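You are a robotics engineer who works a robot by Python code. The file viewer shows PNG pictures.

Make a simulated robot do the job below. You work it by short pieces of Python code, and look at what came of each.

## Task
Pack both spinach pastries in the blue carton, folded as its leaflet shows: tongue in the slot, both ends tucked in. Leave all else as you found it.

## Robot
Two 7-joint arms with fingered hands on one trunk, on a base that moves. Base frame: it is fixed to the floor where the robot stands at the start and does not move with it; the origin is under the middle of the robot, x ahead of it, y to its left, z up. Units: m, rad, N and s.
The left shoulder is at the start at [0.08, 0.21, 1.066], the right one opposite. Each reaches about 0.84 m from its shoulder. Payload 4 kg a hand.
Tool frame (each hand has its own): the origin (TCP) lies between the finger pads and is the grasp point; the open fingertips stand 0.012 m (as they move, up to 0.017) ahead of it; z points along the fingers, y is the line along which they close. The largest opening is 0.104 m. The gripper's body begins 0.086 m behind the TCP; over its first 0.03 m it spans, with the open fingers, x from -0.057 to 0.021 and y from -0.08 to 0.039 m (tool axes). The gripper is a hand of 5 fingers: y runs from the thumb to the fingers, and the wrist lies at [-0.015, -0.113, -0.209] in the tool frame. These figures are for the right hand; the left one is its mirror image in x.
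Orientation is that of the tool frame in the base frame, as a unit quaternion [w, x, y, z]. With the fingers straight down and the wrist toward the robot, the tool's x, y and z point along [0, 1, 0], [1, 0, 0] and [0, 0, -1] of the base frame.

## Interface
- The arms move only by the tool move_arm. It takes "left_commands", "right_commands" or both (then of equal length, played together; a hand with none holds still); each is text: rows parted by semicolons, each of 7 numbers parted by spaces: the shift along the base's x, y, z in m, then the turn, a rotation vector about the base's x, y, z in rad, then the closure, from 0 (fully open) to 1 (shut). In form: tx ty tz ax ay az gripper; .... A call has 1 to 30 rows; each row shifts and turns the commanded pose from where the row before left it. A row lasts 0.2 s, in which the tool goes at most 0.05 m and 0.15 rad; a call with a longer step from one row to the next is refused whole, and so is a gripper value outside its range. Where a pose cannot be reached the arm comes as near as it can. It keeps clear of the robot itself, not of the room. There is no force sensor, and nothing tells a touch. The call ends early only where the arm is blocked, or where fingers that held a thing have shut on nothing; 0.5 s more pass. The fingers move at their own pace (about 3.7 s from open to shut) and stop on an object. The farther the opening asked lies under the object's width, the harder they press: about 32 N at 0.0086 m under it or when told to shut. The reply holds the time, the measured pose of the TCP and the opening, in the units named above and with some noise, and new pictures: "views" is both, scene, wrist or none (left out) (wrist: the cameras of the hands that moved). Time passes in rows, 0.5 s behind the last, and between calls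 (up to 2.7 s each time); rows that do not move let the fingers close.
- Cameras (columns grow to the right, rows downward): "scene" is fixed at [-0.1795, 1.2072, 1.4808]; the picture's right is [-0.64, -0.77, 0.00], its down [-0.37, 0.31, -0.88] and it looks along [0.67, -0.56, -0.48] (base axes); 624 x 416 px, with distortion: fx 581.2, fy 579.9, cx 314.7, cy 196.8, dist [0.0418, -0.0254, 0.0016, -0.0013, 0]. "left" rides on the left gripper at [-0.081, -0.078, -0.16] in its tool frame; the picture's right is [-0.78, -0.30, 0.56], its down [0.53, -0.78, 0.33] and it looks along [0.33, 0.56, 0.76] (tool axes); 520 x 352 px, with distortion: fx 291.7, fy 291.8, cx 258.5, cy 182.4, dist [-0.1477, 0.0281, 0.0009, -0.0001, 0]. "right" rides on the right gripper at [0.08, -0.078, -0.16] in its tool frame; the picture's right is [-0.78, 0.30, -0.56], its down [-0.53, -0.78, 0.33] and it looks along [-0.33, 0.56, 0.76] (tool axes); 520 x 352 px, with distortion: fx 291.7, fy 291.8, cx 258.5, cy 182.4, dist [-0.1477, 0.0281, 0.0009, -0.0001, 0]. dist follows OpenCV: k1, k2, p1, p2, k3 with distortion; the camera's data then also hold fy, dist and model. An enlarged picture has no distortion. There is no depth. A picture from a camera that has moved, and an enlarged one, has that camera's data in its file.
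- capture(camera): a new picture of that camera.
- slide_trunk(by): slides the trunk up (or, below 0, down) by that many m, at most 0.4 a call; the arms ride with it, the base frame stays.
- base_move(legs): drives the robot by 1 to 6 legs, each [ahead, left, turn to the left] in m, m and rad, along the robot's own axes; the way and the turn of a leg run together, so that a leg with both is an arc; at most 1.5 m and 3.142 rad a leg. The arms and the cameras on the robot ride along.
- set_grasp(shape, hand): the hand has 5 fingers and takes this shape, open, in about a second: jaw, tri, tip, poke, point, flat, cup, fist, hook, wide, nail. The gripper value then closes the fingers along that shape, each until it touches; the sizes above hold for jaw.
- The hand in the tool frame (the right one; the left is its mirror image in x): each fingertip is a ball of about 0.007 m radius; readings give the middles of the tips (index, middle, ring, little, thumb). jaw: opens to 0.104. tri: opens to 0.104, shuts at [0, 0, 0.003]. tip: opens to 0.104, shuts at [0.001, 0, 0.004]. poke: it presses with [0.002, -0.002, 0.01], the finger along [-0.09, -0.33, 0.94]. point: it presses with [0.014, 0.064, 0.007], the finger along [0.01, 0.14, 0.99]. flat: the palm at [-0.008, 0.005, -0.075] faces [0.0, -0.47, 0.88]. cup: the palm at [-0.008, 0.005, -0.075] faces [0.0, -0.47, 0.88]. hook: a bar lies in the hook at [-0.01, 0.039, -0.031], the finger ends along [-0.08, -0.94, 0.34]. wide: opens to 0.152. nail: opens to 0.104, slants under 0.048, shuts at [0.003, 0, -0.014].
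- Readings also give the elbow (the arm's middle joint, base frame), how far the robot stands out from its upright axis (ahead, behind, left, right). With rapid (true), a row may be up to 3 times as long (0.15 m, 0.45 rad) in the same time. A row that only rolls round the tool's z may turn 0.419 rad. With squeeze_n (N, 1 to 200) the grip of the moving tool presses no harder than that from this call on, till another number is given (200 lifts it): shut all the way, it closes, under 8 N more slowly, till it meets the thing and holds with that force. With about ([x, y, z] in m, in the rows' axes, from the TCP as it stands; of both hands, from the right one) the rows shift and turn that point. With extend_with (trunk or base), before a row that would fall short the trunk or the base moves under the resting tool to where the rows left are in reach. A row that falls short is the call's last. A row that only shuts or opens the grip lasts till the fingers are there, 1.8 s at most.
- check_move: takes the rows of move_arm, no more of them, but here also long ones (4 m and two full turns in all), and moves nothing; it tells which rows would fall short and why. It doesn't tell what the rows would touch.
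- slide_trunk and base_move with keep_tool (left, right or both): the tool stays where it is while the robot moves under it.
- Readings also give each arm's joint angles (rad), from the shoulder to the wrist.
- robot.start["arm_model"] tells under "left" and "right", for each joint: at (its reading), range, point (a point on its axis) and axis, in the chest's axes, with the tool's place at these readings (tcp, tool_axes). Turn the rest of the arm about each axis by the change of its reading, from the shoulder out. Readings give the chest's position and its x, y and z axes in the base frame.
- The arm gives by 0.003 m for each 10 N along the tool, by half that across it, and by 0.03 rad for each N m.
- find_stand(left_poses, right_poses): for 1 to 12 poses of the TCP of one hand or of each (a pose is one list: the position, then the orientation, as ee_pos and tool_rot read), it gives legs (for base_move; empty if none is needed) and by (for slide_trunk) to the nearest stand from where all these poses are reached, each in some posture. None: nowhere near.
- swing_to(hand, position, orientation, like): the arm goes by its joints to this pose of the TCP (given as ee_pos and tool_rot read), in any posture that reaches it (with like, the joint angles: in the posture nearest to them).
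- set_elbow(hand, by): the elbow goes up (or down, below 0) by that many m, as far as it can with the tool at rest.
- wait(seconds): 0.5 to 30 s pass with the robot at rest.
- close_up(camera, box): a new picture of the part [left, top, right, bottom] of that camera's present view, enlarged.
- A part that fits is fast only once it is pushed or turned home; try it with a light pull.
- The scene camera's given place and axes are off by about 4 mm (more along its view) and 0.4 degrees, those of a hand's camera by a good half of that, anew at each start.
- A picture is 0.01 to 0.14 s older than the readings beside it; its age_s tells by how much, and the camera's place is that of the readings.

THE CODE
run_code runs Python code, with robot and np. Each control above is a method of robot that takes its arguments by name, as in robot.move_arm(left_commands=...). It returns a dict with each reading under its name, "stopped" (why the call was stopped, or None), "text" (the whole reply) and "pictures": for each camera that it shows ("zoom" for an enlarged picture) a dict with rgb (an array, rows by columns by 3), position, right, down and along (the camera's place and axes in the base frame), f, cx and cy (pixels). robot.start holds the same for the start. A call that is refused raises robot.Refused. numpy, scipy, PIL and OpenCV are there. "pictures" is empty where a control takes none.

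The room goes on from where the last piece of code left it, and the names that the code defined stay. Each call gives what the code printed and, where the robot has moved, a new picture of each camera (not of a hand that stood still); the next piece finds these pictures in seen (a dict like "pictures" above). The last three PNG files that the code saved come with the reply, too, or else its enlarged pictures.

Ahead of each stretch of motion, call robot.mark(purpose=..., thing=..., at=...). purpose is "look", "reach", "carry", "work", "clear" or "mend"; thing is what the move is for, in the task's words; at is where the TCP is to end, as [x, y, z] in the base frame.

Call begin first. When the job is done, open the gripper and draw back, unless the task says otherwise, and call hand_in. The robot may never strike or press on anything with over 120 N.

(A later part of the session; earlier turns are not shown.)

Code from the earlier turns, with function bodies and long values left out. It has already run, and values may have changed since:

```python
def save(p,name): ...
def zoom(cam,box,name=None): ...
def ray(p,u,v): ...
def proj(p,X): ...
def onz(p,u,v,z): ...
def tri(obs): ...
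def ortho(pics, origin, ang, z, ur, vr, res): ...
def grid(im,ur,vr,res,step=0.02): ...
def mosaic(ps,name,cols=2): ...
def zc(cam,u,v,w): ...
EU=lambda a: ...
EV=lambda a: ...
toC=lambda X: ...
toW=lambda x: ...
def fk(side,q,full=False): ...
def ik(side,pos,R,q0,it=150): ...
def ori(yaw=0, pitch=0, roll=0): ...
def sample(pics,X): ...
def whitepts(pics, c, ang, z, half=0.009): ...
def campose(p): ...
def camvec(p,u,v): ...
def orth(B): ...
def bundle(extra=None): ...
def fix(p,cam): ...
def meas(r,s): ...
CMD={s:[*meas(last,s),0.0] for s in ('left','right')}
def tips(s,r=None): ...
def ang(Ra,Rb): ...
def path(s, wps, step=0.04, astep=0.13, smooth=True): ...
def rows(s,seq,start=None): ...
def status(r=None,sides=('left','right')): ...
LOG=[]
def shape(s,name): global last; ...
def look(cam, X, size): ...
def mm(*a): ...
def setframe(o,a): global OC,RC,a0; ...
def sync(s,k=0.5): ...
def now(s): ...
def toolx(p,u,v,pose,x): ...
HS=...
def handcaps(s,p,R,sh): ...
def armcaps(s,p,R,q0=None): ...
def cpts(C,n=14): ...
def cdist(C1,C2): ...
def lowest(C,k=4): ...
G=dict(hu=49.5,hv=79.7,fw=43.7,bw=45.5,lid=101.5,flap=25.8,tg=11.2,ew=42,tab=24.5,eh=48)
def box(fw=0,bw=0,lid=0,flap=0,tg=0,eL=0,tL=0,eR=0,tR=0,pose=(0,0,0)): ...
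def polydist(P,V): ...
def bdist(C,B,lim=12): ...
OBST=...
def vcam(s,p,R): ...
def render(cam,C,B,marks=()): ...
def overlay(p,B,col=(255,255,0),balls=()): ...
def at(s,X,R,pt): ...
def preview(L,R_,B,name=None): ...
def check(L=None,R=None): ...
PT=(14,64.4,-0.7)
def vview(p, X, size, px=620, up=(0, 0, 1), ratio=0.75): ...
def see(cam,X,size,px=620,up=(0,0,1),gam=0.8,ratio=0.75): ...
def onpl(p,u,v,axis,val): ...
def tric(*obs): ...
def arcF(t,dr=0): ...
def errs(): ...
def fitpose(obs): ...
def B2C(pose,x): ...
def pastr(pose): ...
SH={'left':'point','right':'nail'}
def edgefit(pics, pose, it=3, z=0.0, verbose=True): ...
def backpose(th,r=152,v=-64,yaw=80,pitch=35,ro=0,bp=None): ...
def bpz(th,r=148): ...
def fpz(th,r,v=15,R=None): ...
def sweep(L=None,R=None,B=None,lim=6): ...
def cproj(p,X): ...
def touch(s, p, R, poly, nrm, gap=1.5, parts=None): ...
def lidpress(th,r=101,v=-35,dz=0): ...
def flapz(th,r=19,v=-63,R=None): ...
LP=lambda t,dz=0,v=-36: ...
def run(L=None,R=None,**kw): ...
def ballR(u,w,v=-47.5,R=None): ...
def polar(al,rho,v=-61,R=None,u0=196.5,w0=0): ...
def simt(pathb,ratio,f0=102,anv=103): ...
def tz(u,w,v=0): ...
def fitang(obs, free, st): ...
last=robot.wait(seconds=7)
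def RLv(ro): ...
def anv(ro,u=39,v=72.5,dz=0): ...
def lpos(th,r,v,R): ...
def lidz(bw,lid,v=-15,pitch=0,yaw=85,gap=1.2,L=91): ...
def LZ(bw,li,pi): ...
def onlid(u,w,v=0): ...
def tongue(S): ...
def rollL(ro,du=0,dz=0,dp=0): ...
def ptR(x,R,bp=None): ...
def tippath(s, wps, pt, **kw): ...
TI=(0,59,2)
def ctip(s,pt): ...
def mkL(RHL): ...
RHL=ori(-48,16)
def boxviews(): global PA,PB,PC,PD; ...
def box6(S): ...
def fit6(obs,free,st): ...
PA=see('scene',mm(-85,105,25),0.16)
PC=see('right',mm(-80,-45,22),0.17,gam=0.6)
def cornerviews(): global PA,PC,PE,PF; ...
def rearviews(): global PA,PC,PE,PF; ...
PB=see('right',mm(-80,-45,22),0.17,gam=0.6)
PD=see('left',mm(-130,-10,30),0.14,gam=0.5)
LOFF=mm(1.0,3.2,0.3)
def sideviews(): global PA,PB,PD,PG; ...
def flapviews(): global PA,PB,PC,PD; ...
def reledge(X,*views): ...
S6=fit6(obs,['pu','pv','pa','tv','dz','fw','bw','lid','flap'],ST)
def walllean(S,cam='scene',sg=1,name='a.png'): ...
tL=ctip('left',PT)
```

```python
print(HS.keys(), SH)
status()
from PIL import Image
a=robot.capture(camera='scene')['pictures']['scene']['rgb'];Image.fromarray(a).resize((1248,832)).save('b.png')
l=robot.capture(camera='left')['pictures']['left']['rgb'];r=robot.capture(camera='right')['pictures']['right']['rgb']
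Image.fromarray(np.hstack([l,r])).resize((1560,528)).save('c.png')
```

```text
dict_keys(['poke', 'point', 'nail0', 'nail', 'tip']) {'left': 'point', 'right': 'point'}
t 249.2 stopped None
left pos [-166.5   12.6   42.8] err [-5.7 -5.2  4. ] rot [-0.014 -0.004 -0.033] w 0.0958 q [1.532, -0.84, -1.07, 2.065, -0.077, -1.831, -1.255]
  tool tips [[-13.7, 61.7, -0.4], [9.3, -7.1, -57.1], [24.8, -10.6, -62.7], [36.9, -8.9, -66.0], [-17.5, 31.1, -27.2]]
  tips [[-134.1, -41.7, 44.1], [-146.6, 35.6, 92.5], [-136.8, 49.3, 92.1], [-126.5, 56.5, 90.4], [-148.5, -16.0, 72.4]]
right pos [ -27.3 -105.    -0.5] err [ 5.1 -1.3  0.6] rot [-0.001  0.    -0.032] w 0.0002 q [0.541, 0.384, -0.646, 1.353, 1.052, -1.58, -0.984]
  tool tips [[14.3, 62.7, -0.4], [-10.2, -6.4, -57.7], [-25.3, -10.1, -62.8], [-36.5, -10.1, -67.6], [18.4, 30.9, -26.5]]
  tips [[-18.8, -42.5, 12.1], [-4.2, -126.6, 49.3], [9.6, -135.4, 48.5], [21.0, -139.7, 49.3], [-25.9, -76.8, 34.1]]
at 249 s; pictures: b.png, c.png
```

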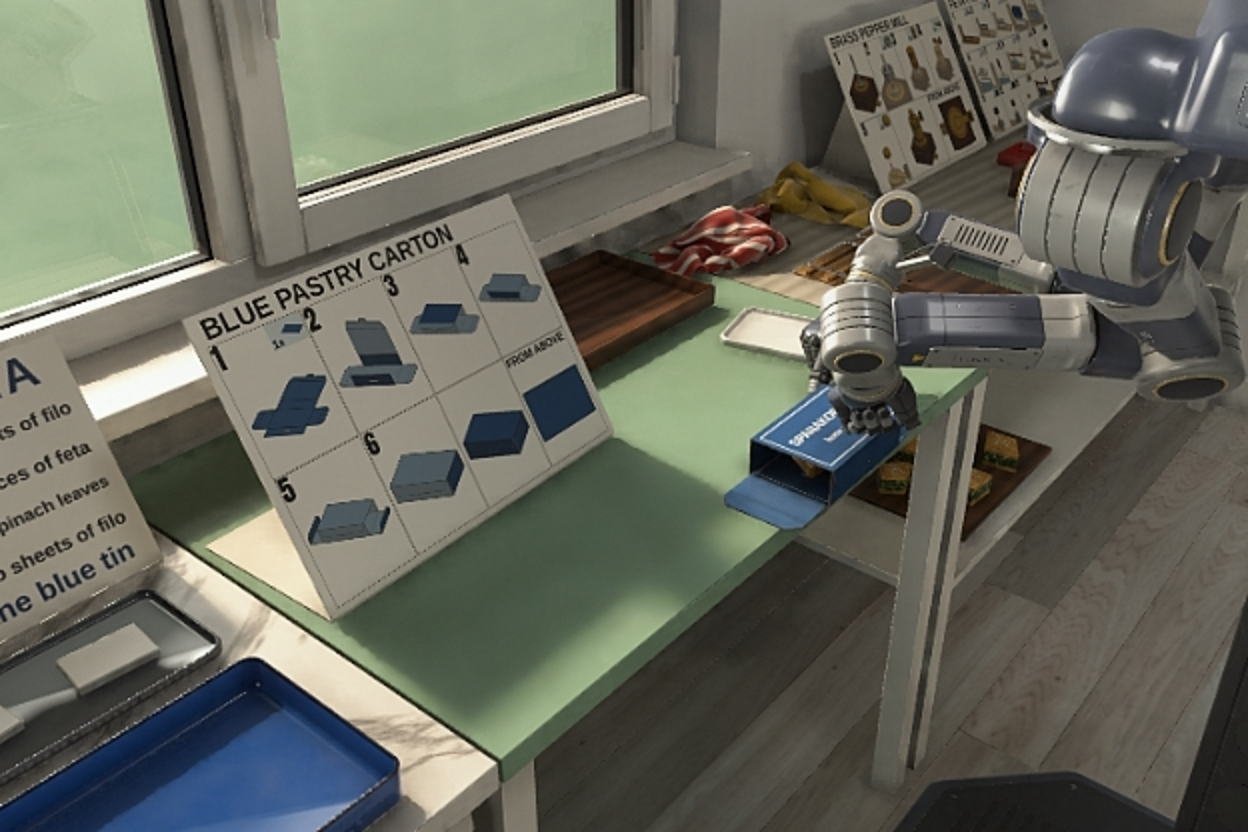

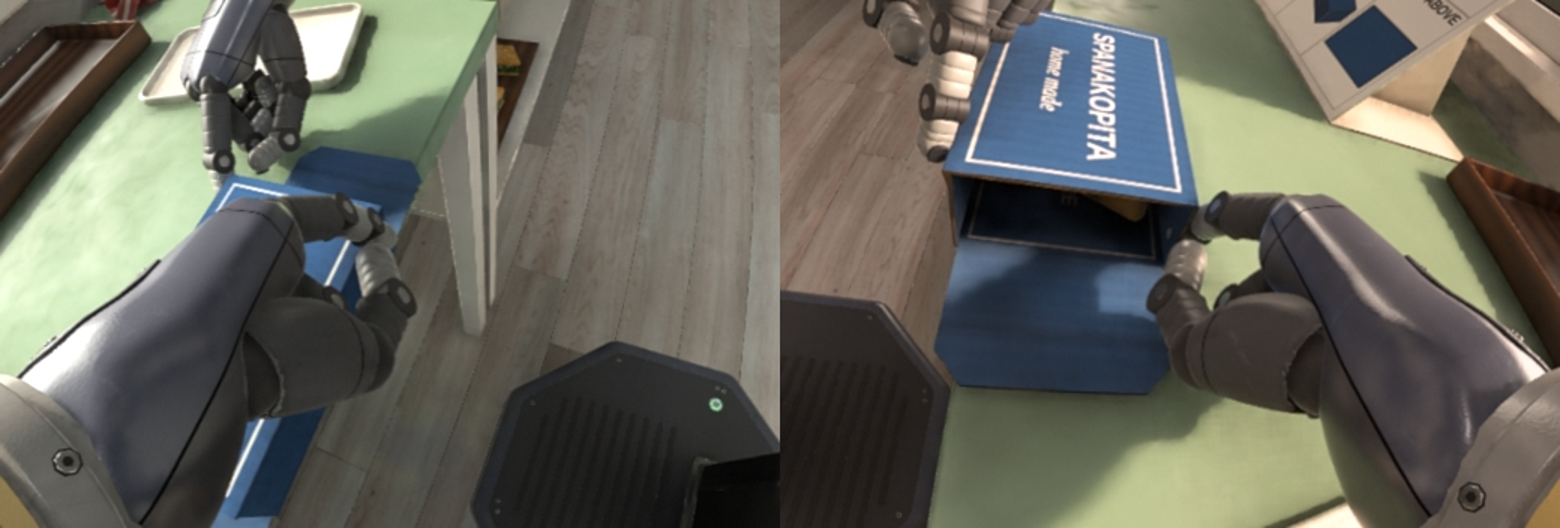

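```python
L=tippath('left',[(mm(-135,-39.5,43),None,None,4),(mm(-142,-40,54),None,None,3)],PT)
R=tippath('right',[(mm(-16.5,-40.5,12),None,None,4),(mm(-5,-42,16),None,None,3)],PT)
sweep(L,R,box6(S6));ok=check(L,R)
if ok:
    robot.mark(purpose='clear',thing='blue carton',at=toW(L[-1][0]).tolist())
    run(L,R)
    boxviews();walllean(S6,name='b.png')
```

```text
0 {'fw': (-5.4, 'l_idx2'), 'lid': (-7.2, 'l_idx2'), 'flap': (-7.3, 'l_idx2')} {'bw': (-6.3, 'r_idx2'), 'lid': (3.8, 'r_idx1')}
1 {'fw': (-2.7, 'l_idx2'), 'lid': (-5.5, 'l_idx2'), 'flap': (-5.5, 'l_idx2')} {'bw': (-4.3, 'r_idx2'), 'lid': (5.7, 'r_idx1')}
2 {'fw': (0.0, 'l_idx2'), 'lid': (-2.7, 'l_idx2'), 'flap': (-2.7, 'l_idx2')} {'bw': (-2.0, 'r_idx2')}
3 {'fw': (2.8, 'l_idx2'), 'lid': (0.0, 'l_idx2'), 'flap': (0.0, 'l_idx2')} {'bw': (0.7, 'r_idx2')}
4 {'fw': (5.8, 'l_idx2'), 'lid': (3.0, 'l_idx2'), 'flap': (3.0, 'l_idx2')} {'bw': (3.9, 'r_idx2')}
min LR (87.4, 'l_idx1', 'r_th2', 0) end q {'left': array([-0.08, -0.2 , -0.09,  2.13,  0.58, -1.61, -0.37]), 'right': array([ 0.79,  0.7 , -1.29,  1.26,  1.49, -1.3 , -0.93])}
every row is in reach
t 251.1 stopped None
left pos [-180.3   12.2   54. ] err [-2.3 -3.1  0.5] rot [ 0.004  0.001 -0.003] w 0.0001 q [1.473, -0.892, -1.042, 2.147, -0.115, -1.824, -1.239]
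  tool tips [[-11.9, 65.3, -0.6], [9.3, -7.1, -57.1], [24.8, -10.6, -62.7], [36.9, -8.9, -66.0], [-17.5, 31.1, -27.2]]
  tips [[-142.5, -42.4, 53.4], [-160.8, 34.9, 104.0], [-151.5, 48.9, 103.8], [-141.4, 56.5, 102.2], [-161.3, -16.3, 83.0]]
right pos [ -13.8 -104.7    3.7] err [-1.4  1.5  0.8] rot [ 0.     0.003 -0.001] w 0.0002 q [0.497, 0.456, -0.639, 1.281, 1.094, -1.585, -0.997]
  tool tips [[15.9, 60.8, -0.3], [-10.2, -6.4, -57.7], [-25.3, -10.1, -62.8], [-36.5, -10.1, -67.6], [18.4, 30.9, -26.5]]
  tips [[-9.2, -43.3, 16.6], [10.1, -125.6, 53.4], [24.1, -134.0, 52.6], [35.7, -137.9, 53.2], [-13.2, -76.5, 38.4]]
Traceback (most recent call last):
  File "code175", line 7, in <module>
    boxviews();walllean(S6,name='b.png')
               ~~~~~~~~^^^^^^^^^^^^^^^^^
  File "code168", line 13, in walllean
    P=np.array(P);c=np.polyfit(P[:,2],P[:,0],1);print(k,'forward lean deg',round(-np.degrees(np.arctan(c[0])),2),'mid-board u at foot',round(c[1],1),'at 42',round(np.polyval(c,42),1),len(P));ims.append(p)
                               ~^^^^^
IndexError: too many indices for array: array is 1-dimensional, but 2 were indexed
at 251 s; pictures: scene, right, left, a.png
```

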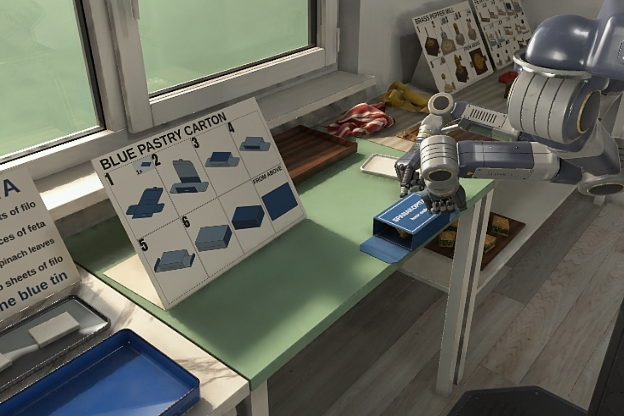

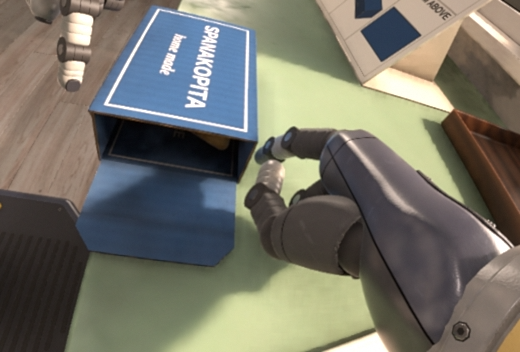

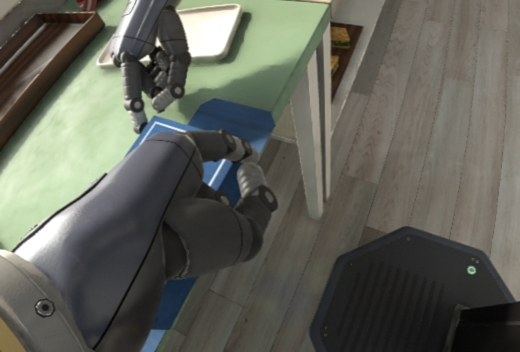

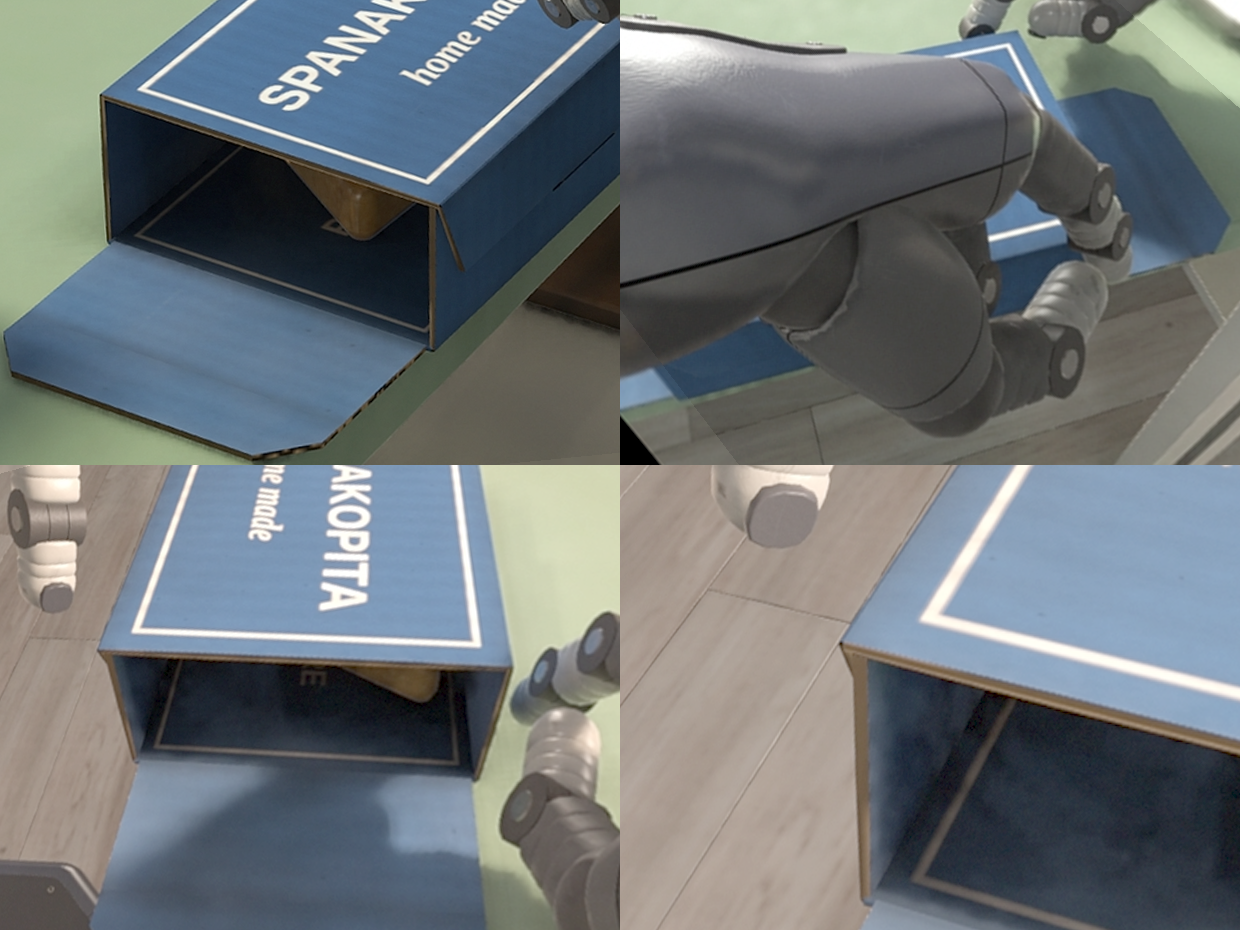

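```python
obs=[(PA,'lid',3,106,99),(PA,'base',2,112,240),(PA,'base',3,428,346),(PA,'tL',1,322,444),(PA,'tL',2,256,455),(PA,'tL',3,11,372),(PA,'tL',4,5,331),(PA,'fw',2,429,205),
(PC,'lid',0,508,206),(PC,'base',0,138,295),(PC,'base',1,473,311),(PC,'fw',1,112,191)]
S6=fit6(obs,['pu','pv','pa','fw','bw'],dict(S6,tv=0,dz=0,fw=90,bw=89,lid=92))
SA=fit6(obs[:8],['pu','pv','pa','fw','bw'],S6);SC_=fit6(obs[8:],['pu','pv','pa','fw','bw'],S6)
walllean(SA,name='b.png')
B=box6(S6)
for k in ('base','eR','tR','eL','tL'): print(k,np.round(B[k]*1000,1).tolist())
PE=see('right',mm(-110,-90,0),0.13,gam=0.6);PF=see('left',mm(-110,-90,0),0.13,gam=0.6)
mosaic([overlay(PA,B),overlay(PC,B),PE,PF],'a.png',2)
```

```text
{'pu': -71.8, 'pv': 21.6, 'pa': -1.1, 'fw': 92.3, 'bw': 90.1} res mm [0.4, -1.7, -0.3, -0.4, 1.1, -0.2, 0.1, -0.1, -0.9, 0.5, 0.5, 0.3, -0.0, 0.7, -0.1, -1.2, -0.0, -2.1, -1.2, 0.3, 1.5, 1.4, -0.2, -1.8]
{'pu': -71.6, 'pv': 22.0, 'pa': -1.0, 'fw': 91.4, 'bw': 90.8} res mm [0.5, -1.4, -0.7, -0.2, 0.9, -0.0, -0.0, 0.1, -1.1, 0.7, 0.3, 0.5, -0.3, 0.9, 0.3, -0.9]
{'pu': -72.3, 'pv': 21.3, 'pa': -0.9, 'fw': 93.0, 'bw': 89.8} res mm [0.1, -1.9, -1.6, 0.8, 1.3, 1.6, 0.1, -1.3]
bw forward lean deg -1.48 mid-board u at foot 49.7 at 42 50.8 40
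fw forward lean deg -0.3 mid-board u at foot -49.6 at 42 -49.3 24
base [[-122.8, -57.2, 0.0], [-23.8, -59.0, 0.0], [-20.9, 100.4, 0.0], [-119.8, 102.2, 0.0]]
eR [[-121.3, -57.2, 0.0], [-122.1, -99.2, 0.0], [-26.1, -101.0, 0.0], [-25.3, -59.0, 0.0]]
tR [[-122.1, -99.2, 0.0], [-122.3, -109.7, 0.0], [-110.5, -123.9, 0.0], [-38.5, -125.2, 0.0], [-26.3, -111.5, 0.0], [-26.1, -101.0, 0.0]]
eL [[-118.3, 102.2, 0.0], [-117.6, 144.2, 0.0], [-21.6, 142.4, 0.0], [-22.4, 100.4, 0.0]]
tL [[-117.6, 144.2, 0.0], [-117.4, 154.7, 0.0], [-105.1, 168.5, 0.0], [-33.1, 167.1, 0.0], [-21.4, 152.9, 0.0], [-21.6, 142.4, 0.0]]
at 251 s; pictures: b.png, a.png
```

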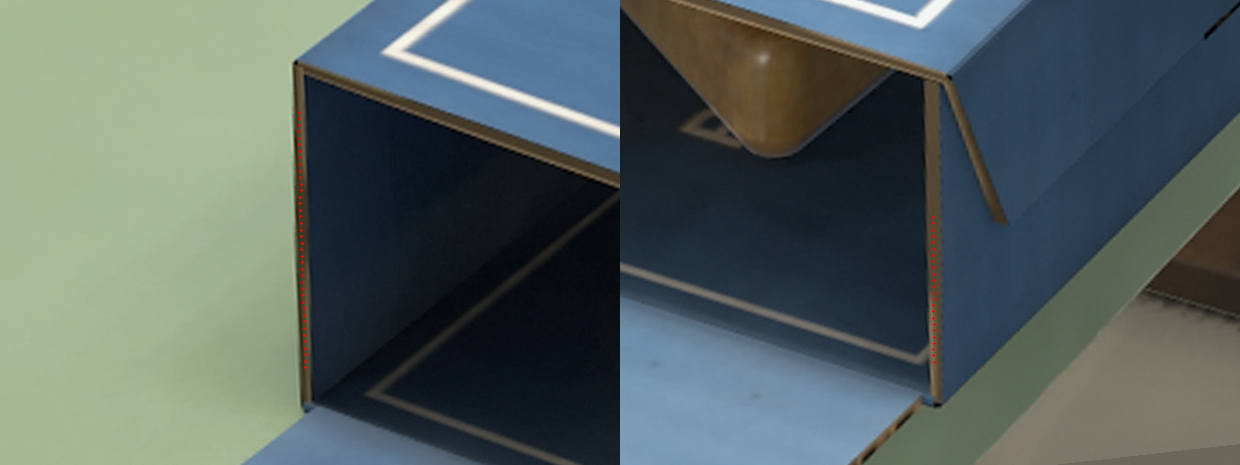

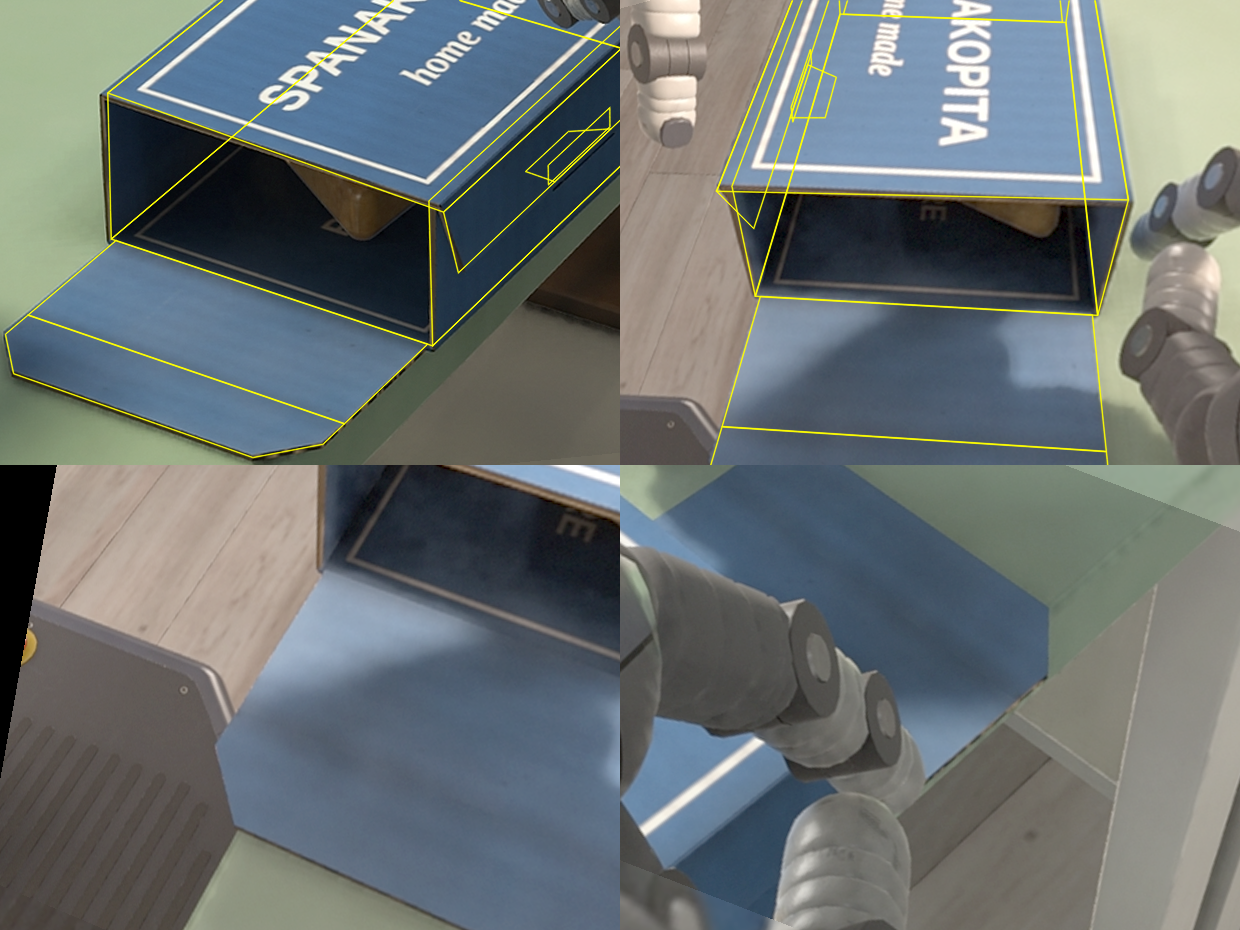

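```python
for k in ('tip','nail','point'):
    print(k)
    for f,v in HS[k].items(): print('  ',f,np.round(np.array(v,float),1).tolist())
print(TI,G)
for k,v in OBST.items(): print(k,np.round(v*1000).tolist())
S6=dict(S6,fw=90.3,bw=88.5,lid=92.5,flap=89.5,pose=(-71.8,21.7,-1.0))
# logged pinch readings
for r,c in LOG:
    for s in ('right','left'):
        T=np.array(r[s+'_fingertips'])*1000
        if T[4][1]<0 and abs(T[4][2])<20: print(s,round(r['clock'],1),round(c[s][2],2),r[s+'_grip_width'],np.round(T,1).tolist())
```

```text
tip
   mid [[-10.0, 29.0, -75.0], [-10.0, 27.0, -35.0], [-9.0, 4.0, -26.0], [-9.0, -3.0, -43.0]]
   ring [[-26.0, 27.0, -76.0], [-26.0, 26.0, -36.0], [-25.0, 2.0, -33.0], [-25.0, -8.0, -51.0]]
   lit [[-42.0, 25.0, -75.0], [-42.0, 24.0, -39.0], [-40.0, 0.0, -39.0], [-38.0, -9.0, -56.0]]
   idx [[6.0, 27.0, -77.0], [3.0, 44.0, -38.0], [1.0, 54.0, -16.0], [0.0, 59.0, 2.0]]
   th [[0.0, -36.0, -100.0], [0.0, -47.0, -56.0], [0.0, -56.0, -19.0], [0.0, -59.6, 2.5]]
nail
   mid [[-10.0, 29.0, -75.0], [-10.0, 34.0, -34.0], [-9.0, 7.0, -30.0], [-9.0, -4.0, -47.0]]
   ring [[-26.0, 27.0, -76.0], [-26.0, 31.0, -37.0], [-25.0, 4.0, -37.0], [-25.0, -7.0, -55.0]]
   lit [[-42.0, 25.0, -75.0], [-42.0, 27.0, -41.0], [-40.0, 3.0, -44.0], [-36.0, -8.0, -62.0]]
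   idx [[6.0, 27.0, -77.0], [3.0, 54.0, -45.0], [1.0, 48.0, -21.0], [1.3, 29.6, -14.0]]
   th [[0.0, -36.0, -100.0], [0.0, -38.0, -60.0], [1.0, -51.5, -22.0], [1.1, -30.7, -14.6]]
point
   mid [[-10.0, 29.0, -75.0], [-10.0, 27.0, -35.0], [-9.0, 4.0, -26.0], [-9.0, -3.0, -43.0]]
   ring [[-26.0, 27.0, -76.0], [-26.0, 26.0, -36.0], [-25.0, 2.0, -33.0], [-25.0, -8.0, -51.0]]
   lit [[-42.0, 25.0, -75.0], [-42.0, 24.0, -39.0], [-40.0, 0.0, -39.0], [-38.0, -9.0, -56.0]]
   idx [[6.0, 27.0, -77.0], [12.0, 57.0, -44.0], [13.0, 62.0, -19.0], [14.0, 64.4, -0.7]]
   th [[0.0, -36.0, -95.0], [12.0, -20.0, -50.0], [17.0, 12.0, -27.0], [19.0, 33.0, -26.0]]
(0, 59, 2) {'hu': 49.5, 'hv': 79.7, 'fw': 43.7, 'bw': 45.5, 'lid': 101.5, 'flap': 25.8, 'tg': 11.2, 'ew': 42, 'tab': 24.5, 'eh': 48}
leaflet [[142.0, 135.0, -2.0], [300.0, 140.0, 259.0], [290.0, 555.0, 259.0], [132.0, 552.0, -2.0]]
tray [[185.0, -138.0, 11.0], [212.0, -242.0, 11.0], [12.0, -292.0, 11.0], [-17.0, -187.0, 11.0]]
wood [[250.0, 100.0, 35.0], [250.0, -230.0, 35.0], [400.0, -230.0, 35.0], [400.0, 100.0, 35.0]]
woodf [[250.0, 100.0, 35.0], [250.0, -230.0, 35.0], [250.0, -230.0, 0.0], [250.0, 100.0, 0.0]]
right 9.1 0.36 0.0671 [[8.2, 39.7, 4.3], [-9.4, 39.5, 4.6], [-25.1, -7.3, -54.6], [-35.8, -7.5, -61.6], [0.4, -41.4, 3.3]]
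left 9.1 0.0 0.1036 [[-6.0, 58.2, 3.0], [11.1, 58.5, 3.7], [27.6, 58.9, 0.0], [43.0, 57.5, -19.6], [0.4, -59.0, 1.6]]
right 12.5 1.0 0.0415 [[8.9, 17.0, 4.1], [-9.1, 30.7, 4.6], [-24.9, -6.7, -59.1], [-35.9, -7.3, -65.9], [-0.2, -32.8, 3.2]]
left 12.5 0.0 0.1036 [[-6.0, 58.2, 3.0], [11.1, 58.5, 3.7], [27.6, 58.9, 0.0], [43.0, 57.5, -19.6], [0.4, -59.0, 1.6]]
right 17.4 1.0 0.0408 [[9.7, 18.2, 4.4], [-9.1, 30.7, 4.6], [-25.1, -4.7, -64.2], [-36.7, -5.7, -70.0], [-0.2, -32.8, 3.2]]
left 17.4 0.0 0.1036 [[-6.0, 58.2, 3.0], [11.1, 58.5, 3.7], [27.6, 58.9, 0.0], [43.0, 57.5, -19.6], [0.4, -59.0, 1.6]]
right 19.5 0.36 0.0668 [[8.8, 40.3, 4.2], [-8.7, 39.3, 4.4], [-25.2, -6.8, -55.8], [-35.0, -8.2, -62.4], [-0.9, -42.1, 3.0]]
left 19.5 0.0 0.1036 [[-6.0, 58.2, 3.0], [11.1, 58.5, 3.7], [27.6, 58.9, 0.0], [43.0, 57.5, -19.6], [0.4, -59.0, 1.6]]
right 21.9 0.36 0.0668 [[8.8, 40.3, 4.2], [-8.7, 39.3, 4.4], [-25.2, -6.8, -55.8], [-35.0, -8.2, -62.4], [-0.9, -42.1, 3.0]]
left 21.9 0.0 0.1036 [[-6.0, 58.2, 3.0], [11.1, 58.5, 3.7], [27.6, 58.9, 0.0], [43.0, 57.5, -19.6], [0.4, -59.0, 1.6]]
right 24.4 1.0 0.0515 [[8.0, 33.0, 4.0], [-9.1, 33.1, 3.5], [-24.9, -6.4, -60.8], [-35.9, -7.7, -66.4], [-0.2, -33.3, 2.3]]
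left 24.4 0.0 0.1036 [[-6.0, 58.2, 3.0], [11.1, 58.5, 3.7], [27.6, 58.9, 0.0], [43.0, 57.5, -19.6], [0.4, -59.0, 1.6]]
right 27.7 1.0 0.0511 [[9.1, 33.3, 4.0], [-9.1, 33.1, 3.5], [-25.4, -3.9, -63.7], [-37.1, -5.5, -70.3], [-0.2, -33.3, 2.3]]
left 27.7 0.0 0.1036 [[-6.0, 58.2, 3.0], [11.1, 58.5, 3.7], [27.6, 58.9, 0.0], [43.0, 57.5, -19.6], [0.4, -59.0, 1.6]]
right 30.0 0.3 0.0727 [[9.2, 42.8, 4.6], [-7.2, 42.9, 3.8], [-25.3, -7.2, -54.7], [-35.6, -7.6, -62.2], [-0.1, -43.7, 3.0]]
left 30.0 0.0 0.1036 [[-6.0, 58.2, 3.0], [11.1, 58.5, 3.7], [27.6, 58.9, 0.0], [43.0, 57.5, -19.6], [0.4, -59.0, 1.6]]
right 38.5 0.62 0.0406 [[0.9, 27.2, -14.2], [-8.9, -4.1, -47.4], [-25.3, -7.2, -54.7], [-35.6, -7.6, -62.2], [1.6, -28.3, -15.5]]
right 40.3 0.62 0.0406 [[0.9, 27.2, -14.2], [-8.9, -4.1, -47.4], [-25.3, -7.2, -54.7], [-35.6, -7.6, -62.2], [1.6, -28.3, -15.5]]
right 41.3 0.62 0.0412 [[0.9, 27.2, -14.2], [-8.9, -4.1, -47.4], [-25.3, -7.2, -54.7], [-35.6, -7.6, -62.2], [1.6, -28.5, -15.1]]
right 42.6 0.62 0.0412 [[0.9, 27.2, -14.2], [-8.9, -4.1, -47.4], [-25.3, -7.2, -54.7], [-35.6, -7.6, -62.2], [2.5, -29.6, -14.8]]
right 45.3 0.62 0.0393 [[0.9, 27.2, -14.2], [-8.9, -4.1, -47.4], [-25.3, -7.2, -54.7], [-35.6, -7.6, -62.2], [1.0, -26.3, -14.9]]
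right 48.1 0.62 0.0407 [[0.9, 27.2, -14.2], [-8.9, -4.1, -47.4], [-25.3, -7.2, -54.7], [-35.6, -7.6, -62.2], [2.6, -28.6, -14.9]]
right 50.4 0.62 0.0411 [[0.9, 27.2, -14.2], [-8.9, -4.1, -47.4], [-25.3, -7.2, -54.7], [-35.6, -7.6, -62.2], [1.6, -29.2, -15.3]]
right 51.9 0.62 0.0408 [[0.9, 27.2, -14.2], [-8.9, -4.1, -47.4], [-25.3, -7.2, -54.7], [-35.6, -7.6, -62.2], [0.8, -26.5, -14.9]]
right 56.3 0.56 0.0459 [[1.3, 29.6, -14.0], [-8.9, -4.1, -47.4], [-25.3, -7.2, -54.7], [-35.6, -7.6, -62.2], [1.1, -30.7, -14.6]]
right 59.0 0.56 0.0459 [[1.3, 29.6, -14.0], [-8.9, -4.1, -47.4], [-25.3, -7.2, -54.7], [-35.6, -7.6, -62.2], [1.1, -30.7, -14.6]]
right 60.8 0.56 0.0459 [[1.3, 29.6, -14.0], [-8.9, -4.1, -47.4], [-25.3, -7.2, -54.7], [-35.6, -7.6, -62.2], [1.1, -30.7, -14.6]]
right 61.9 0.56 0.0458 [[1.3, 29.6, -14.0], [-8.9, -4.1, -47.4], [-25.3, -7.2, -54.7], [-35.6, -7.6, -62.2], [1.1, -30.7, -14.6]]
right 66.6 0.56 0.0451 [[1.3, 29.6, -14.0], [-8.9, -4.1, -47.4], [-25.3, -7.2, -54.7], [-35.6, -7.6, -62.2], [1.3, -29.1, -14.9]]
right 68.5 0.56 0.0463 [[1.3, 29.6, -14.0], [-8.9, -4.1, -47.4], [-25.3, -7.2, -54.7], [-35.6, -7.6, -62.2], [-0.3, -31.9, -14.7]]
right 71.7 0.56 0.0457 [[1.3, 29.6, -14.0], [-8.9, -4.1, -47.4], [-25.3, -7.2, -54.7], [-35.6, -7.6, -62.2], [1.5, -30.1, -14.3]]
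right 76.6 0.56 0.0458 [[1.3, 29.6, -14.0], [-8.9, -4.1, -47.4], [-25.3, -7.2, -54.7], [-35.6, -7.6, -62.2], [1.5, -30.1, -14.3]]
right 78.4 0.56 0.0445 [[1.3, 29.6, -14.0], [-8.9, -4.1, -47.4], [-25.3, -7.2, -54.7], [-35.6, -7.6, -62.2], [1.2, -30.0, -15.2]]
right 80.7 0.56 0.0448 [[1.3, 29.6, -14.0], [-8.9, -4.1, -47.4], [-25.3, -7.2, -54.7], [-35.6, -7.6, -62.2], [1.2, -30.0, -15.2]]
right 83.4 0.56 0.0454 [[1.3, 29.6, -14.0], [-8.9, -4.1, -47.4], [-25.3, -7.2, -54.7], [-35.6, -7.6, -62.2], [0.6, -30.8, -14.9]]
right 85.2 0.56 0.0454 [[1.3, 29.6, -14.0], [-8.9, -4.1, -47.4], [-25.3, -7.2, -54.7], [-35.6, -7.6, -62.2], [0.6, -30.8, -14.9]]
right 90.1 0.56 0.0454 [[1.3, 29.6, -14.0], [-8.9, -4.1, -47.4], [-25.3, -7.2, -54.7], [-35.6, -7.6, -62.2], [0.6, -30.8, -14.9]]
right 93.2 0.56 0.0456 [[1.3, 29.6, -14.0], [-8.9, -4.1, -47.4], [-25.3, -7.2, -54.7], [-35.6, -7.6, -62.2], [-0.2, -31.4, -14.4]]
right 95.5 0.56 0.0444 [[1.3, 29.6, -14.0], [-8.9, -4.1, -47.4], [-25.3, -7.2, -54.7], [-35.6, -7.6, -62.2], [-0.4, -29.5, -14.1]]
right 98.1 0.56 0.0458 [[1.3, 29.6, -14.0], [-8.9, -4.1, -47.4], [-25.3, -7.2, -54.7], [-35.6, -7.6, -62.2], [1.1, -31.7, -15.0]]
right 103.2 0.56 0.0462 [[1.3, 29.6, -14.0], [-8.9, -4.1, -47.4], [-25.3, -7.2, -54.7], [-35.6, -7.6, -62.2], [2.1, -30.4, -15.1]]
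right 104.7 0.56 0.0446 [[1.3, 29.6, -14.0], [-8.9, -4.1, -47.4], [-25.3, -7.2, -54.7], [-35.6, -7.6, -62.2], [1.2, -29.8, -14.0]]
right 107.0 0.56 0.0455 [[1.3, 29.6, -14.0], [-8.9, -4.1, -47.4], [-25.3, -7.2, -54.7], [-35.6, -7.6, -62.2], [0.8, -30.6, -15.0]]
right 116.7 0.56 0.0459 [[1.3, 29.6, -14.0], [-8.9, -4.1, -47.4], [-25.3, -7.2, -54.7], [-35.6, -7.6, -62.2], [1.2, -31.5, -14.9]]
right 119.2 0.56 0.0459 [[1.3, 29.6, -14.0], [-8.9, -4.1, -47.4], [-25.3, -7.2, -54.7], [-35.6, -7.6, -62.2], [1.2, -31.5, -14.9]]
at 251 s; pictures: none, as the robot has not moved
```

```python
def tipmodel(g):
    y=7+52*(1-g);f=min(1,g/0.6);H=dict(HS['nail0'])
    o=np.array(HS['nail0']['idx'],float);c=np.array([[6,27,-77],[3,35+(y-21)*0.45,-36],[1.5,30+(y-21)*0.8,-12.5],[1,y,4]]);I=o+(c-o)*f**0.6;I[3]=(1*f,y,2+2*f)
    ot=np.array(HS['nail0']['th'],float);ct=np.array([[0,-36,-100],[0,-34-(y-21)*0.35,-56],[0,-30-(y-21)*0.72,-17],[0,-y-0.5,3]]);H['idx']=I;H['th']=ct
    return H
if '_handcaps' not in globals(): _handcaps=handcaps
def hcaps(s,p,R,g):
    if SH[s]=='tip': HS['tip']=tipmodel(g)
    return _handcaps(s,p,R,SH[s])
def TIg(g): return tuple(tipmodel(g)['idx'][3])
def endpt(s,ur,x,y,S=None): return B2C((S or S6)['pose'],(ur,(1 if s=='left' else -1)*(79.7+x),y))
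def arcxy(e,r,off=8.8): e=np.radians(e);return r*np.cos(e)+off*np.sin(e),r*np.sin(e)-off*np.cos(e)
def ipath(s,wps,**kw):
    q=tippath(s,wps,TIg(CMD[s][2]),**kw);m=np.array([-1 if s=='left' else 1,1,1])/1000;t0=np.array(TIg(CMD[s][2]))
    return [(p+R@((t0-np.array(TIg(g)))*m),R,g) for p,R,g in q]
TAB={'top':np.array([[-110,-320,-1.8],[300,-320,-1.8],[300,500,-1.8],[-110,500,-1.8]])/1000,'face':np.array([[-110,-320,-1.8],[-110,-320,-35],[-110,500,-35],[-110,500,-1.8]])/1000}
def sweep2(L=None,R=None,B=None,lim=5):
    act={'left':bool(L),'right':bool(R)}
    L=list(L or [tuple(CMD['left'])]);R=list(R or [tuple(CMD['right'])]);n=max(len(L),len(R));L+=[L[-1]]*(n-len(L));R+=[R[-1]]*(n-len(R))
    q={s:np.array(last[s+'_joint angles']) for s in CMD};best=(999,)
    for i in range(n):
        C={};msg=[]
        for s,x in (('left',L[i]),('right',R[i])):
            A,inf=armcaps(s,x[0],x[1],q[s]);q[s]=inf[0];H=hcaps(s,*x);C[s]=H+A
            if not act[s]: continue
            Bi=(B(i) if callable(B) else B) or {}
            d=dict(bdist(H,Bi,lim),**bdist(C[s],OBST,15),**bdist(C[s],TAB,lim))
            if d: msg.append(d)
            if inf[1]>0.002 or inf[2]<0.08: msg.append((s,inf))
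        d=cdist(C['left'],C['right']);best=min(best,d+(i,))
        if msg: print(i,*msg)
    print('min LR',best)
RE1R=ori(38,44);RE2R=ori(54,43)
hold=B2C(S6['pose'],(5,10,0))
L=tippath('left',[(mm(-130,-28,68),None,None,2),(hold+mm(0,0,62)+LOFF,RHL,None,7),(hold+mm(0,0,54)+LOFF,None,None,2),(hold+mm(-1.5,1.5,45.2)+LOFF,None,None,3)],PT)
pre=endpt('right',-66,44,-12);ptpre=at('right',pre,RE1R,TI)+RE1R@(np.array(PT)/1000)
R=tippath('right',[(mm(-2,-66,42),None,None,3),(mm(-75,-105,55),ori(55,28),None,4),(mm(-132,-95,25),RE1R,None,4),(ptpre,None,None,3)],PT)
print(hold,pre,ptpre)
sweep2(L,R,box6(S6));check(L,R)
def phase1(s,ur0,RA,RB,gc=0.764,S=None):
    P=lambda ur,xy: endpt(s,ur,*xy,S=S)
    return [(P(ur0,(44,-13)),RA,0,3),(P(ur0,arcxy(15,44)),None,0,2),(P(ur0+1,arcxy(30,44)),None,0,2),(P(ur0+3,arcxy(45,45)),None,0.03,2),
     (P(ur0+12,arcxy(57,50)),None,0.24,4),(P(ur0+18,arcxy(68,55)),RB,0.55,6),(P(-12,arcxy(75,58)),None,gc,4),(P(-5,arcxy(82,59)),None,gc,3)],[0,0,0,7,15,22,30,37,45,48,51,54,57,59,61,63,65,66,68,70,72,73,75,77,80,82]
sv={s:list(CMD[s]) for s in CMD};CMD['left']=list(L[-1]);CMD['right']=list(R[-1]);SH['right']='tip'
try:
    w,es=phase1('right',-44.3,RE1R,RE2R);R1=ipath('right',w)
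    sweep2(None,R1,lambda i:box6(dict(S6,eR=es[i])))
    HS['tip']=tipmodel(0.764)
    preview((L[-1][0],L[-1][1],'point'),(R1[-1][0],R1[-1][1],'tip'),box6(dict(S6,eR=82)),'a.png')
finally:
    for s in CMD: CMD[s]=sv[s]
    SH['right']='point'
```

```text
[-0.0666  0.0316  0.    ] [-0.1399 -0.1008 -0.012 ] [-0.147  -0.0886 -0.0063]
8 ('right', (array([ 1.87,  0.98, -2.5 ,  1.88,  2.48, -0.32, -2.02]), 0.0073, 0.0))
9 ('right', (array([ 1.87,  0.96, -2.57,  1.85,  2.86, -0.34, -2.54]), 0.0522, 0.0))
10 {'lid': (2.3, 'l_idx2')} ('right', (array([ 1.87,  0.87, -2.57,  1.8 ,  2.86, -0.44, -2.78]), 0.1348, 0.0))
11 {'lid': (-1.0, 'l_idx2')} ('right', (array([ 1.87,  0.8 , -2.57,  1.71,  2.86, -0.57, -3.  ]), 0.2052, 0.0))
12 {'lid': (-3.9, 'l_idx2')} ('right', (array([ 1.87,  0.79, -2.57,  1.69,  2.86, -0.59, -3.  ]), 0.2065, 0.0))
13 {'lid': (-6.5, 'l_idx2')} ('right', (array([ 1.87,  0.77, -2.57,  1.65,  2.86, -0.6 , -3.  ]), 0.2063, 0.0))
14 {'lid': (-6.5, 'l_idx2')} ('right', (array([ 1.87,  0.75, -2.57,  1.61,  2.86, -0.62, -3.  ]), 0.2038, 0.0))
min LR (104.3, 'l_idx2', 'r_idx2', 4)
every row is in reach
1 {'eR': (4.3, 'r_idx2'), 'tR': (2.9, 'r_idx2'), 'face': (4.0, 'r_idx2')}
2 {'eR': (3.7, 'r_idx2'), 'tR': (1.1, 'r_idx2'), 'face': (1.0, 'r_idx2')}
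3 {'eR': (3.2, 'r_idx2'), 'tR': (1.0, 'r_idx2'), 'top': (2.3, 'r_idx2'), 'face': (1.0, 'r_idx2')}
4 {'eR': (1.3, 'r_idx2'), 'tR': (-1.1, 'r_idx2'), 'top': (2.2, 'r_idx2'), 'face': (2.2, 'r_idx2')}
5 {'eR': (1.1, 'r_idx2'), 'tR': (-1.1, 'r_idx2')}
6 {'eR': (1.7, 'r_idx2'), 'tR': (-0.0, 'r_idx2')}
7 {'eR': (1.0, 'r_idx2'), 'tR': (-0.9, 'r_idx2')}
8 {'eR': (2.0, 'r_idx2'), 'tR': (0.3, 'r_idx2')}
9 {'eR': (1.8, 'r_idx2'), 'tR': (-1.7, 'r_idx2')}
10 {'eR': (2.4, 'r_idx2'), 'tR': (-2.8, 'r_idx2')}
11 {'eR': (3.5, 'r_idx2'), 'tR': (-3.8, 'r_idx1')}
12 {'eR': (4.6, 'r_idx2'), 'tR': (-4.0, 'r_idx1')}
13 {'tR': (-4.3, 'r_idx1')}
14 {'tR': (-3.6, 'r_idx1')}
15 {'tR': (-2.5, 'r_idx1')}
16 {'tR': (-1.3, 'r_idx2')}
17 {'tR': (-1.4, 'r_idx2')}
18 {'tR': (-0.3, 'r_idx2')}
19 {'tR': (0.7, 'r_idx2')}
20 {'tR': (1.1, 'r_idx2')}
21 {'tR': (0.4, 'r_idx2')}
22 {'tR': (0.8, 'r_idx2')}
23 {'tR': (1.0, 'r_idx2')}
24 {'tR': (2.1, 'r_idx2')}
25 {'tR': (1.5, 'r_idx2')}
min LR (92.8, 'l_upper', 'r_upper', 0)
L (array([ 0.89, -0.39, -0.47,  2.04,  0.72, -1.43, -1.32]), 0.0, 0.53) [(38.2, 'l_idx2'), (45.2, 'l_mid1'), (45.9, 'l_mid2')] {'fw': (7.2, 'l_th1'), 'lid': (-6.5, 'l_idx2'), 'flap': (8.0, 'l_th1')} {}
R (array([ 0.62, -0.4 , -0.21,  1.82,  1.34, -1.33, -1.68]), 0.0, 0.68) [(23.3, 'r_th2'), (29.8, 'r_th1'), (49.9, 'r_idx2')] {'eR': (11.8, 'r_idx2'), 'tR': (1.5, 'r_idx2')} {}
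  LR (97.7, 'l_idx2', 'r_idx2')
at 251 s; pictures: scene, a.png
```

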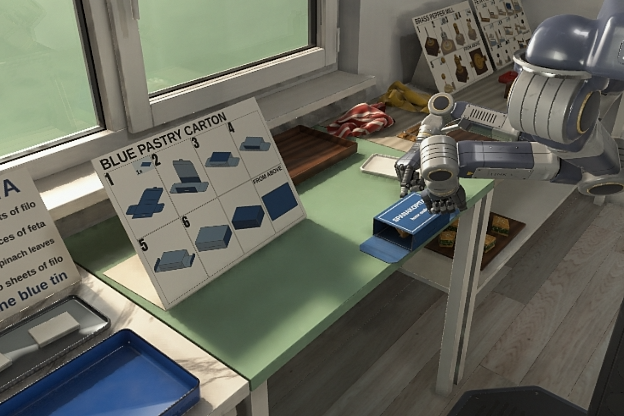

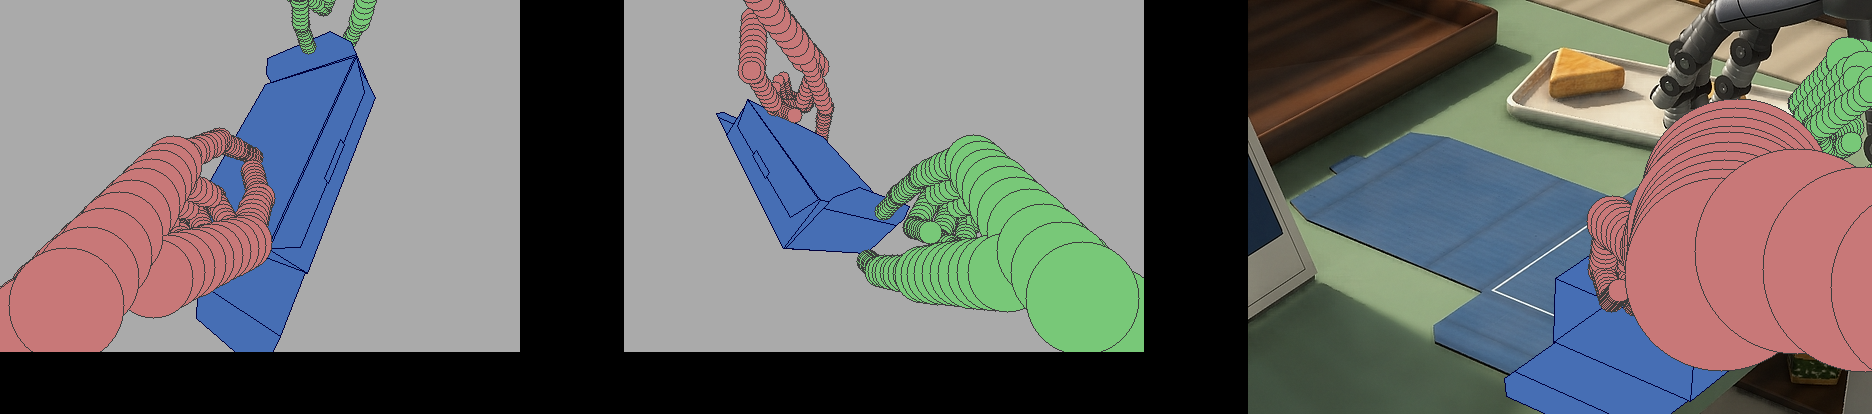

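```python
robot.mark(purpose='reach',thing='right end of the blue carton',at=toW(R[-1][0]).tolist())
run(L,R)
if not last['stopped']:
    shape('right','tip');SH['right']='tip'
def endviews(s='right'):
    global PA,PB,PC,PD
    o='left' if s=='right' else 'right'
    PA=see('scene',endpt('left',0,15,20),0.17);PB=see(s,endpt(s,-20,15,20),0.17,gam=0.6)
    PC=see(o,endpt(s,-25,25,15),0.15,gam=0.7);PD=see(s,tips(s)[0],0.07,gam=0.6)
    mosaic([PA,PB,PC,PD],'a.png',2)
endviews();B=box6(S6);mosaic([overlay(p,B,balls=tips('right')[[0,4]]) for p in (PA,PB,PC,PD)],'b.png',2)
```

```text
t 257.1 stopped None
left pos [-99.6  88.4  30.7] err [-1.6 -3.1  3.7] rot [-0.018 -0.007  0.007] w 0.0001 q [0.768, -0.394, -0.393, 2.049, 0.75, -1.388, -1.285]
  tool tips [[-14.7, 63.5, 0.4], [9.3, -7.1, -57.1], [24.8, -10.6, -62.7], [36.9, -8.9, -66.0], [-17.5, 31.1, -27.2]]
  tips [[-69.4, 33.7, 49.0], [-108.4, 112.3, 83.2], [-100.3, 126.5, 87.4], [-90.9, 134.1, 91.0], [-97.7, 60.7, 66.0]]
right pos [-175.8 -127.7  -52.7] err [-1.4  0.1 -1.1] rot [-0.002 -0.004 -0.006] w 0.0961 q [1.237, -0.653, -0.024, 1.559, 1.246, -1.698, -2.283]
  tool tips [[13.9, 61.5, 0.0], [-10.2, -6.4, -57.7], [-25.3, -10.1, -62.8], [-36.5, -10.1, -67.6], [18.4, 30.9, -26.5]]
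  tips [[-149.5, -89.6, -9.9], [-205.2, -163.0, -15.6], [-200.8, -178.7, -14.5], [-196.7, -189.6, -11.0], [-184.2, -110.7, -12.2]]
t 258.0 stopped None
right pos [-175.7 -127.9  -52.7] err [-1.2 -0.1 -1.1] rot [-0.002 -0.004 -0.006] w 0.0935 q [1.237, -0.653, -0.024, 1.559, 1.246, -1.698, -2.283]
  tool tips [[1.1, 57.4, 2.1], [-8.8, -4.8, -49.1], [-25.6, -8.3, -56.4], [-35.8, -9.3, -62.9], [0.1, -56.2, 3.0]]
  tips [[-142.7, -100.8, -14.2], [-200.2, -157.8, -20.7], [-195.9, -175.7, -17.8], [-193.9, -187.0, -13.8], [-205.9, -151.4, -93.9]]
at 264 s; pictures: scene, right, left, a.png, b.png
```

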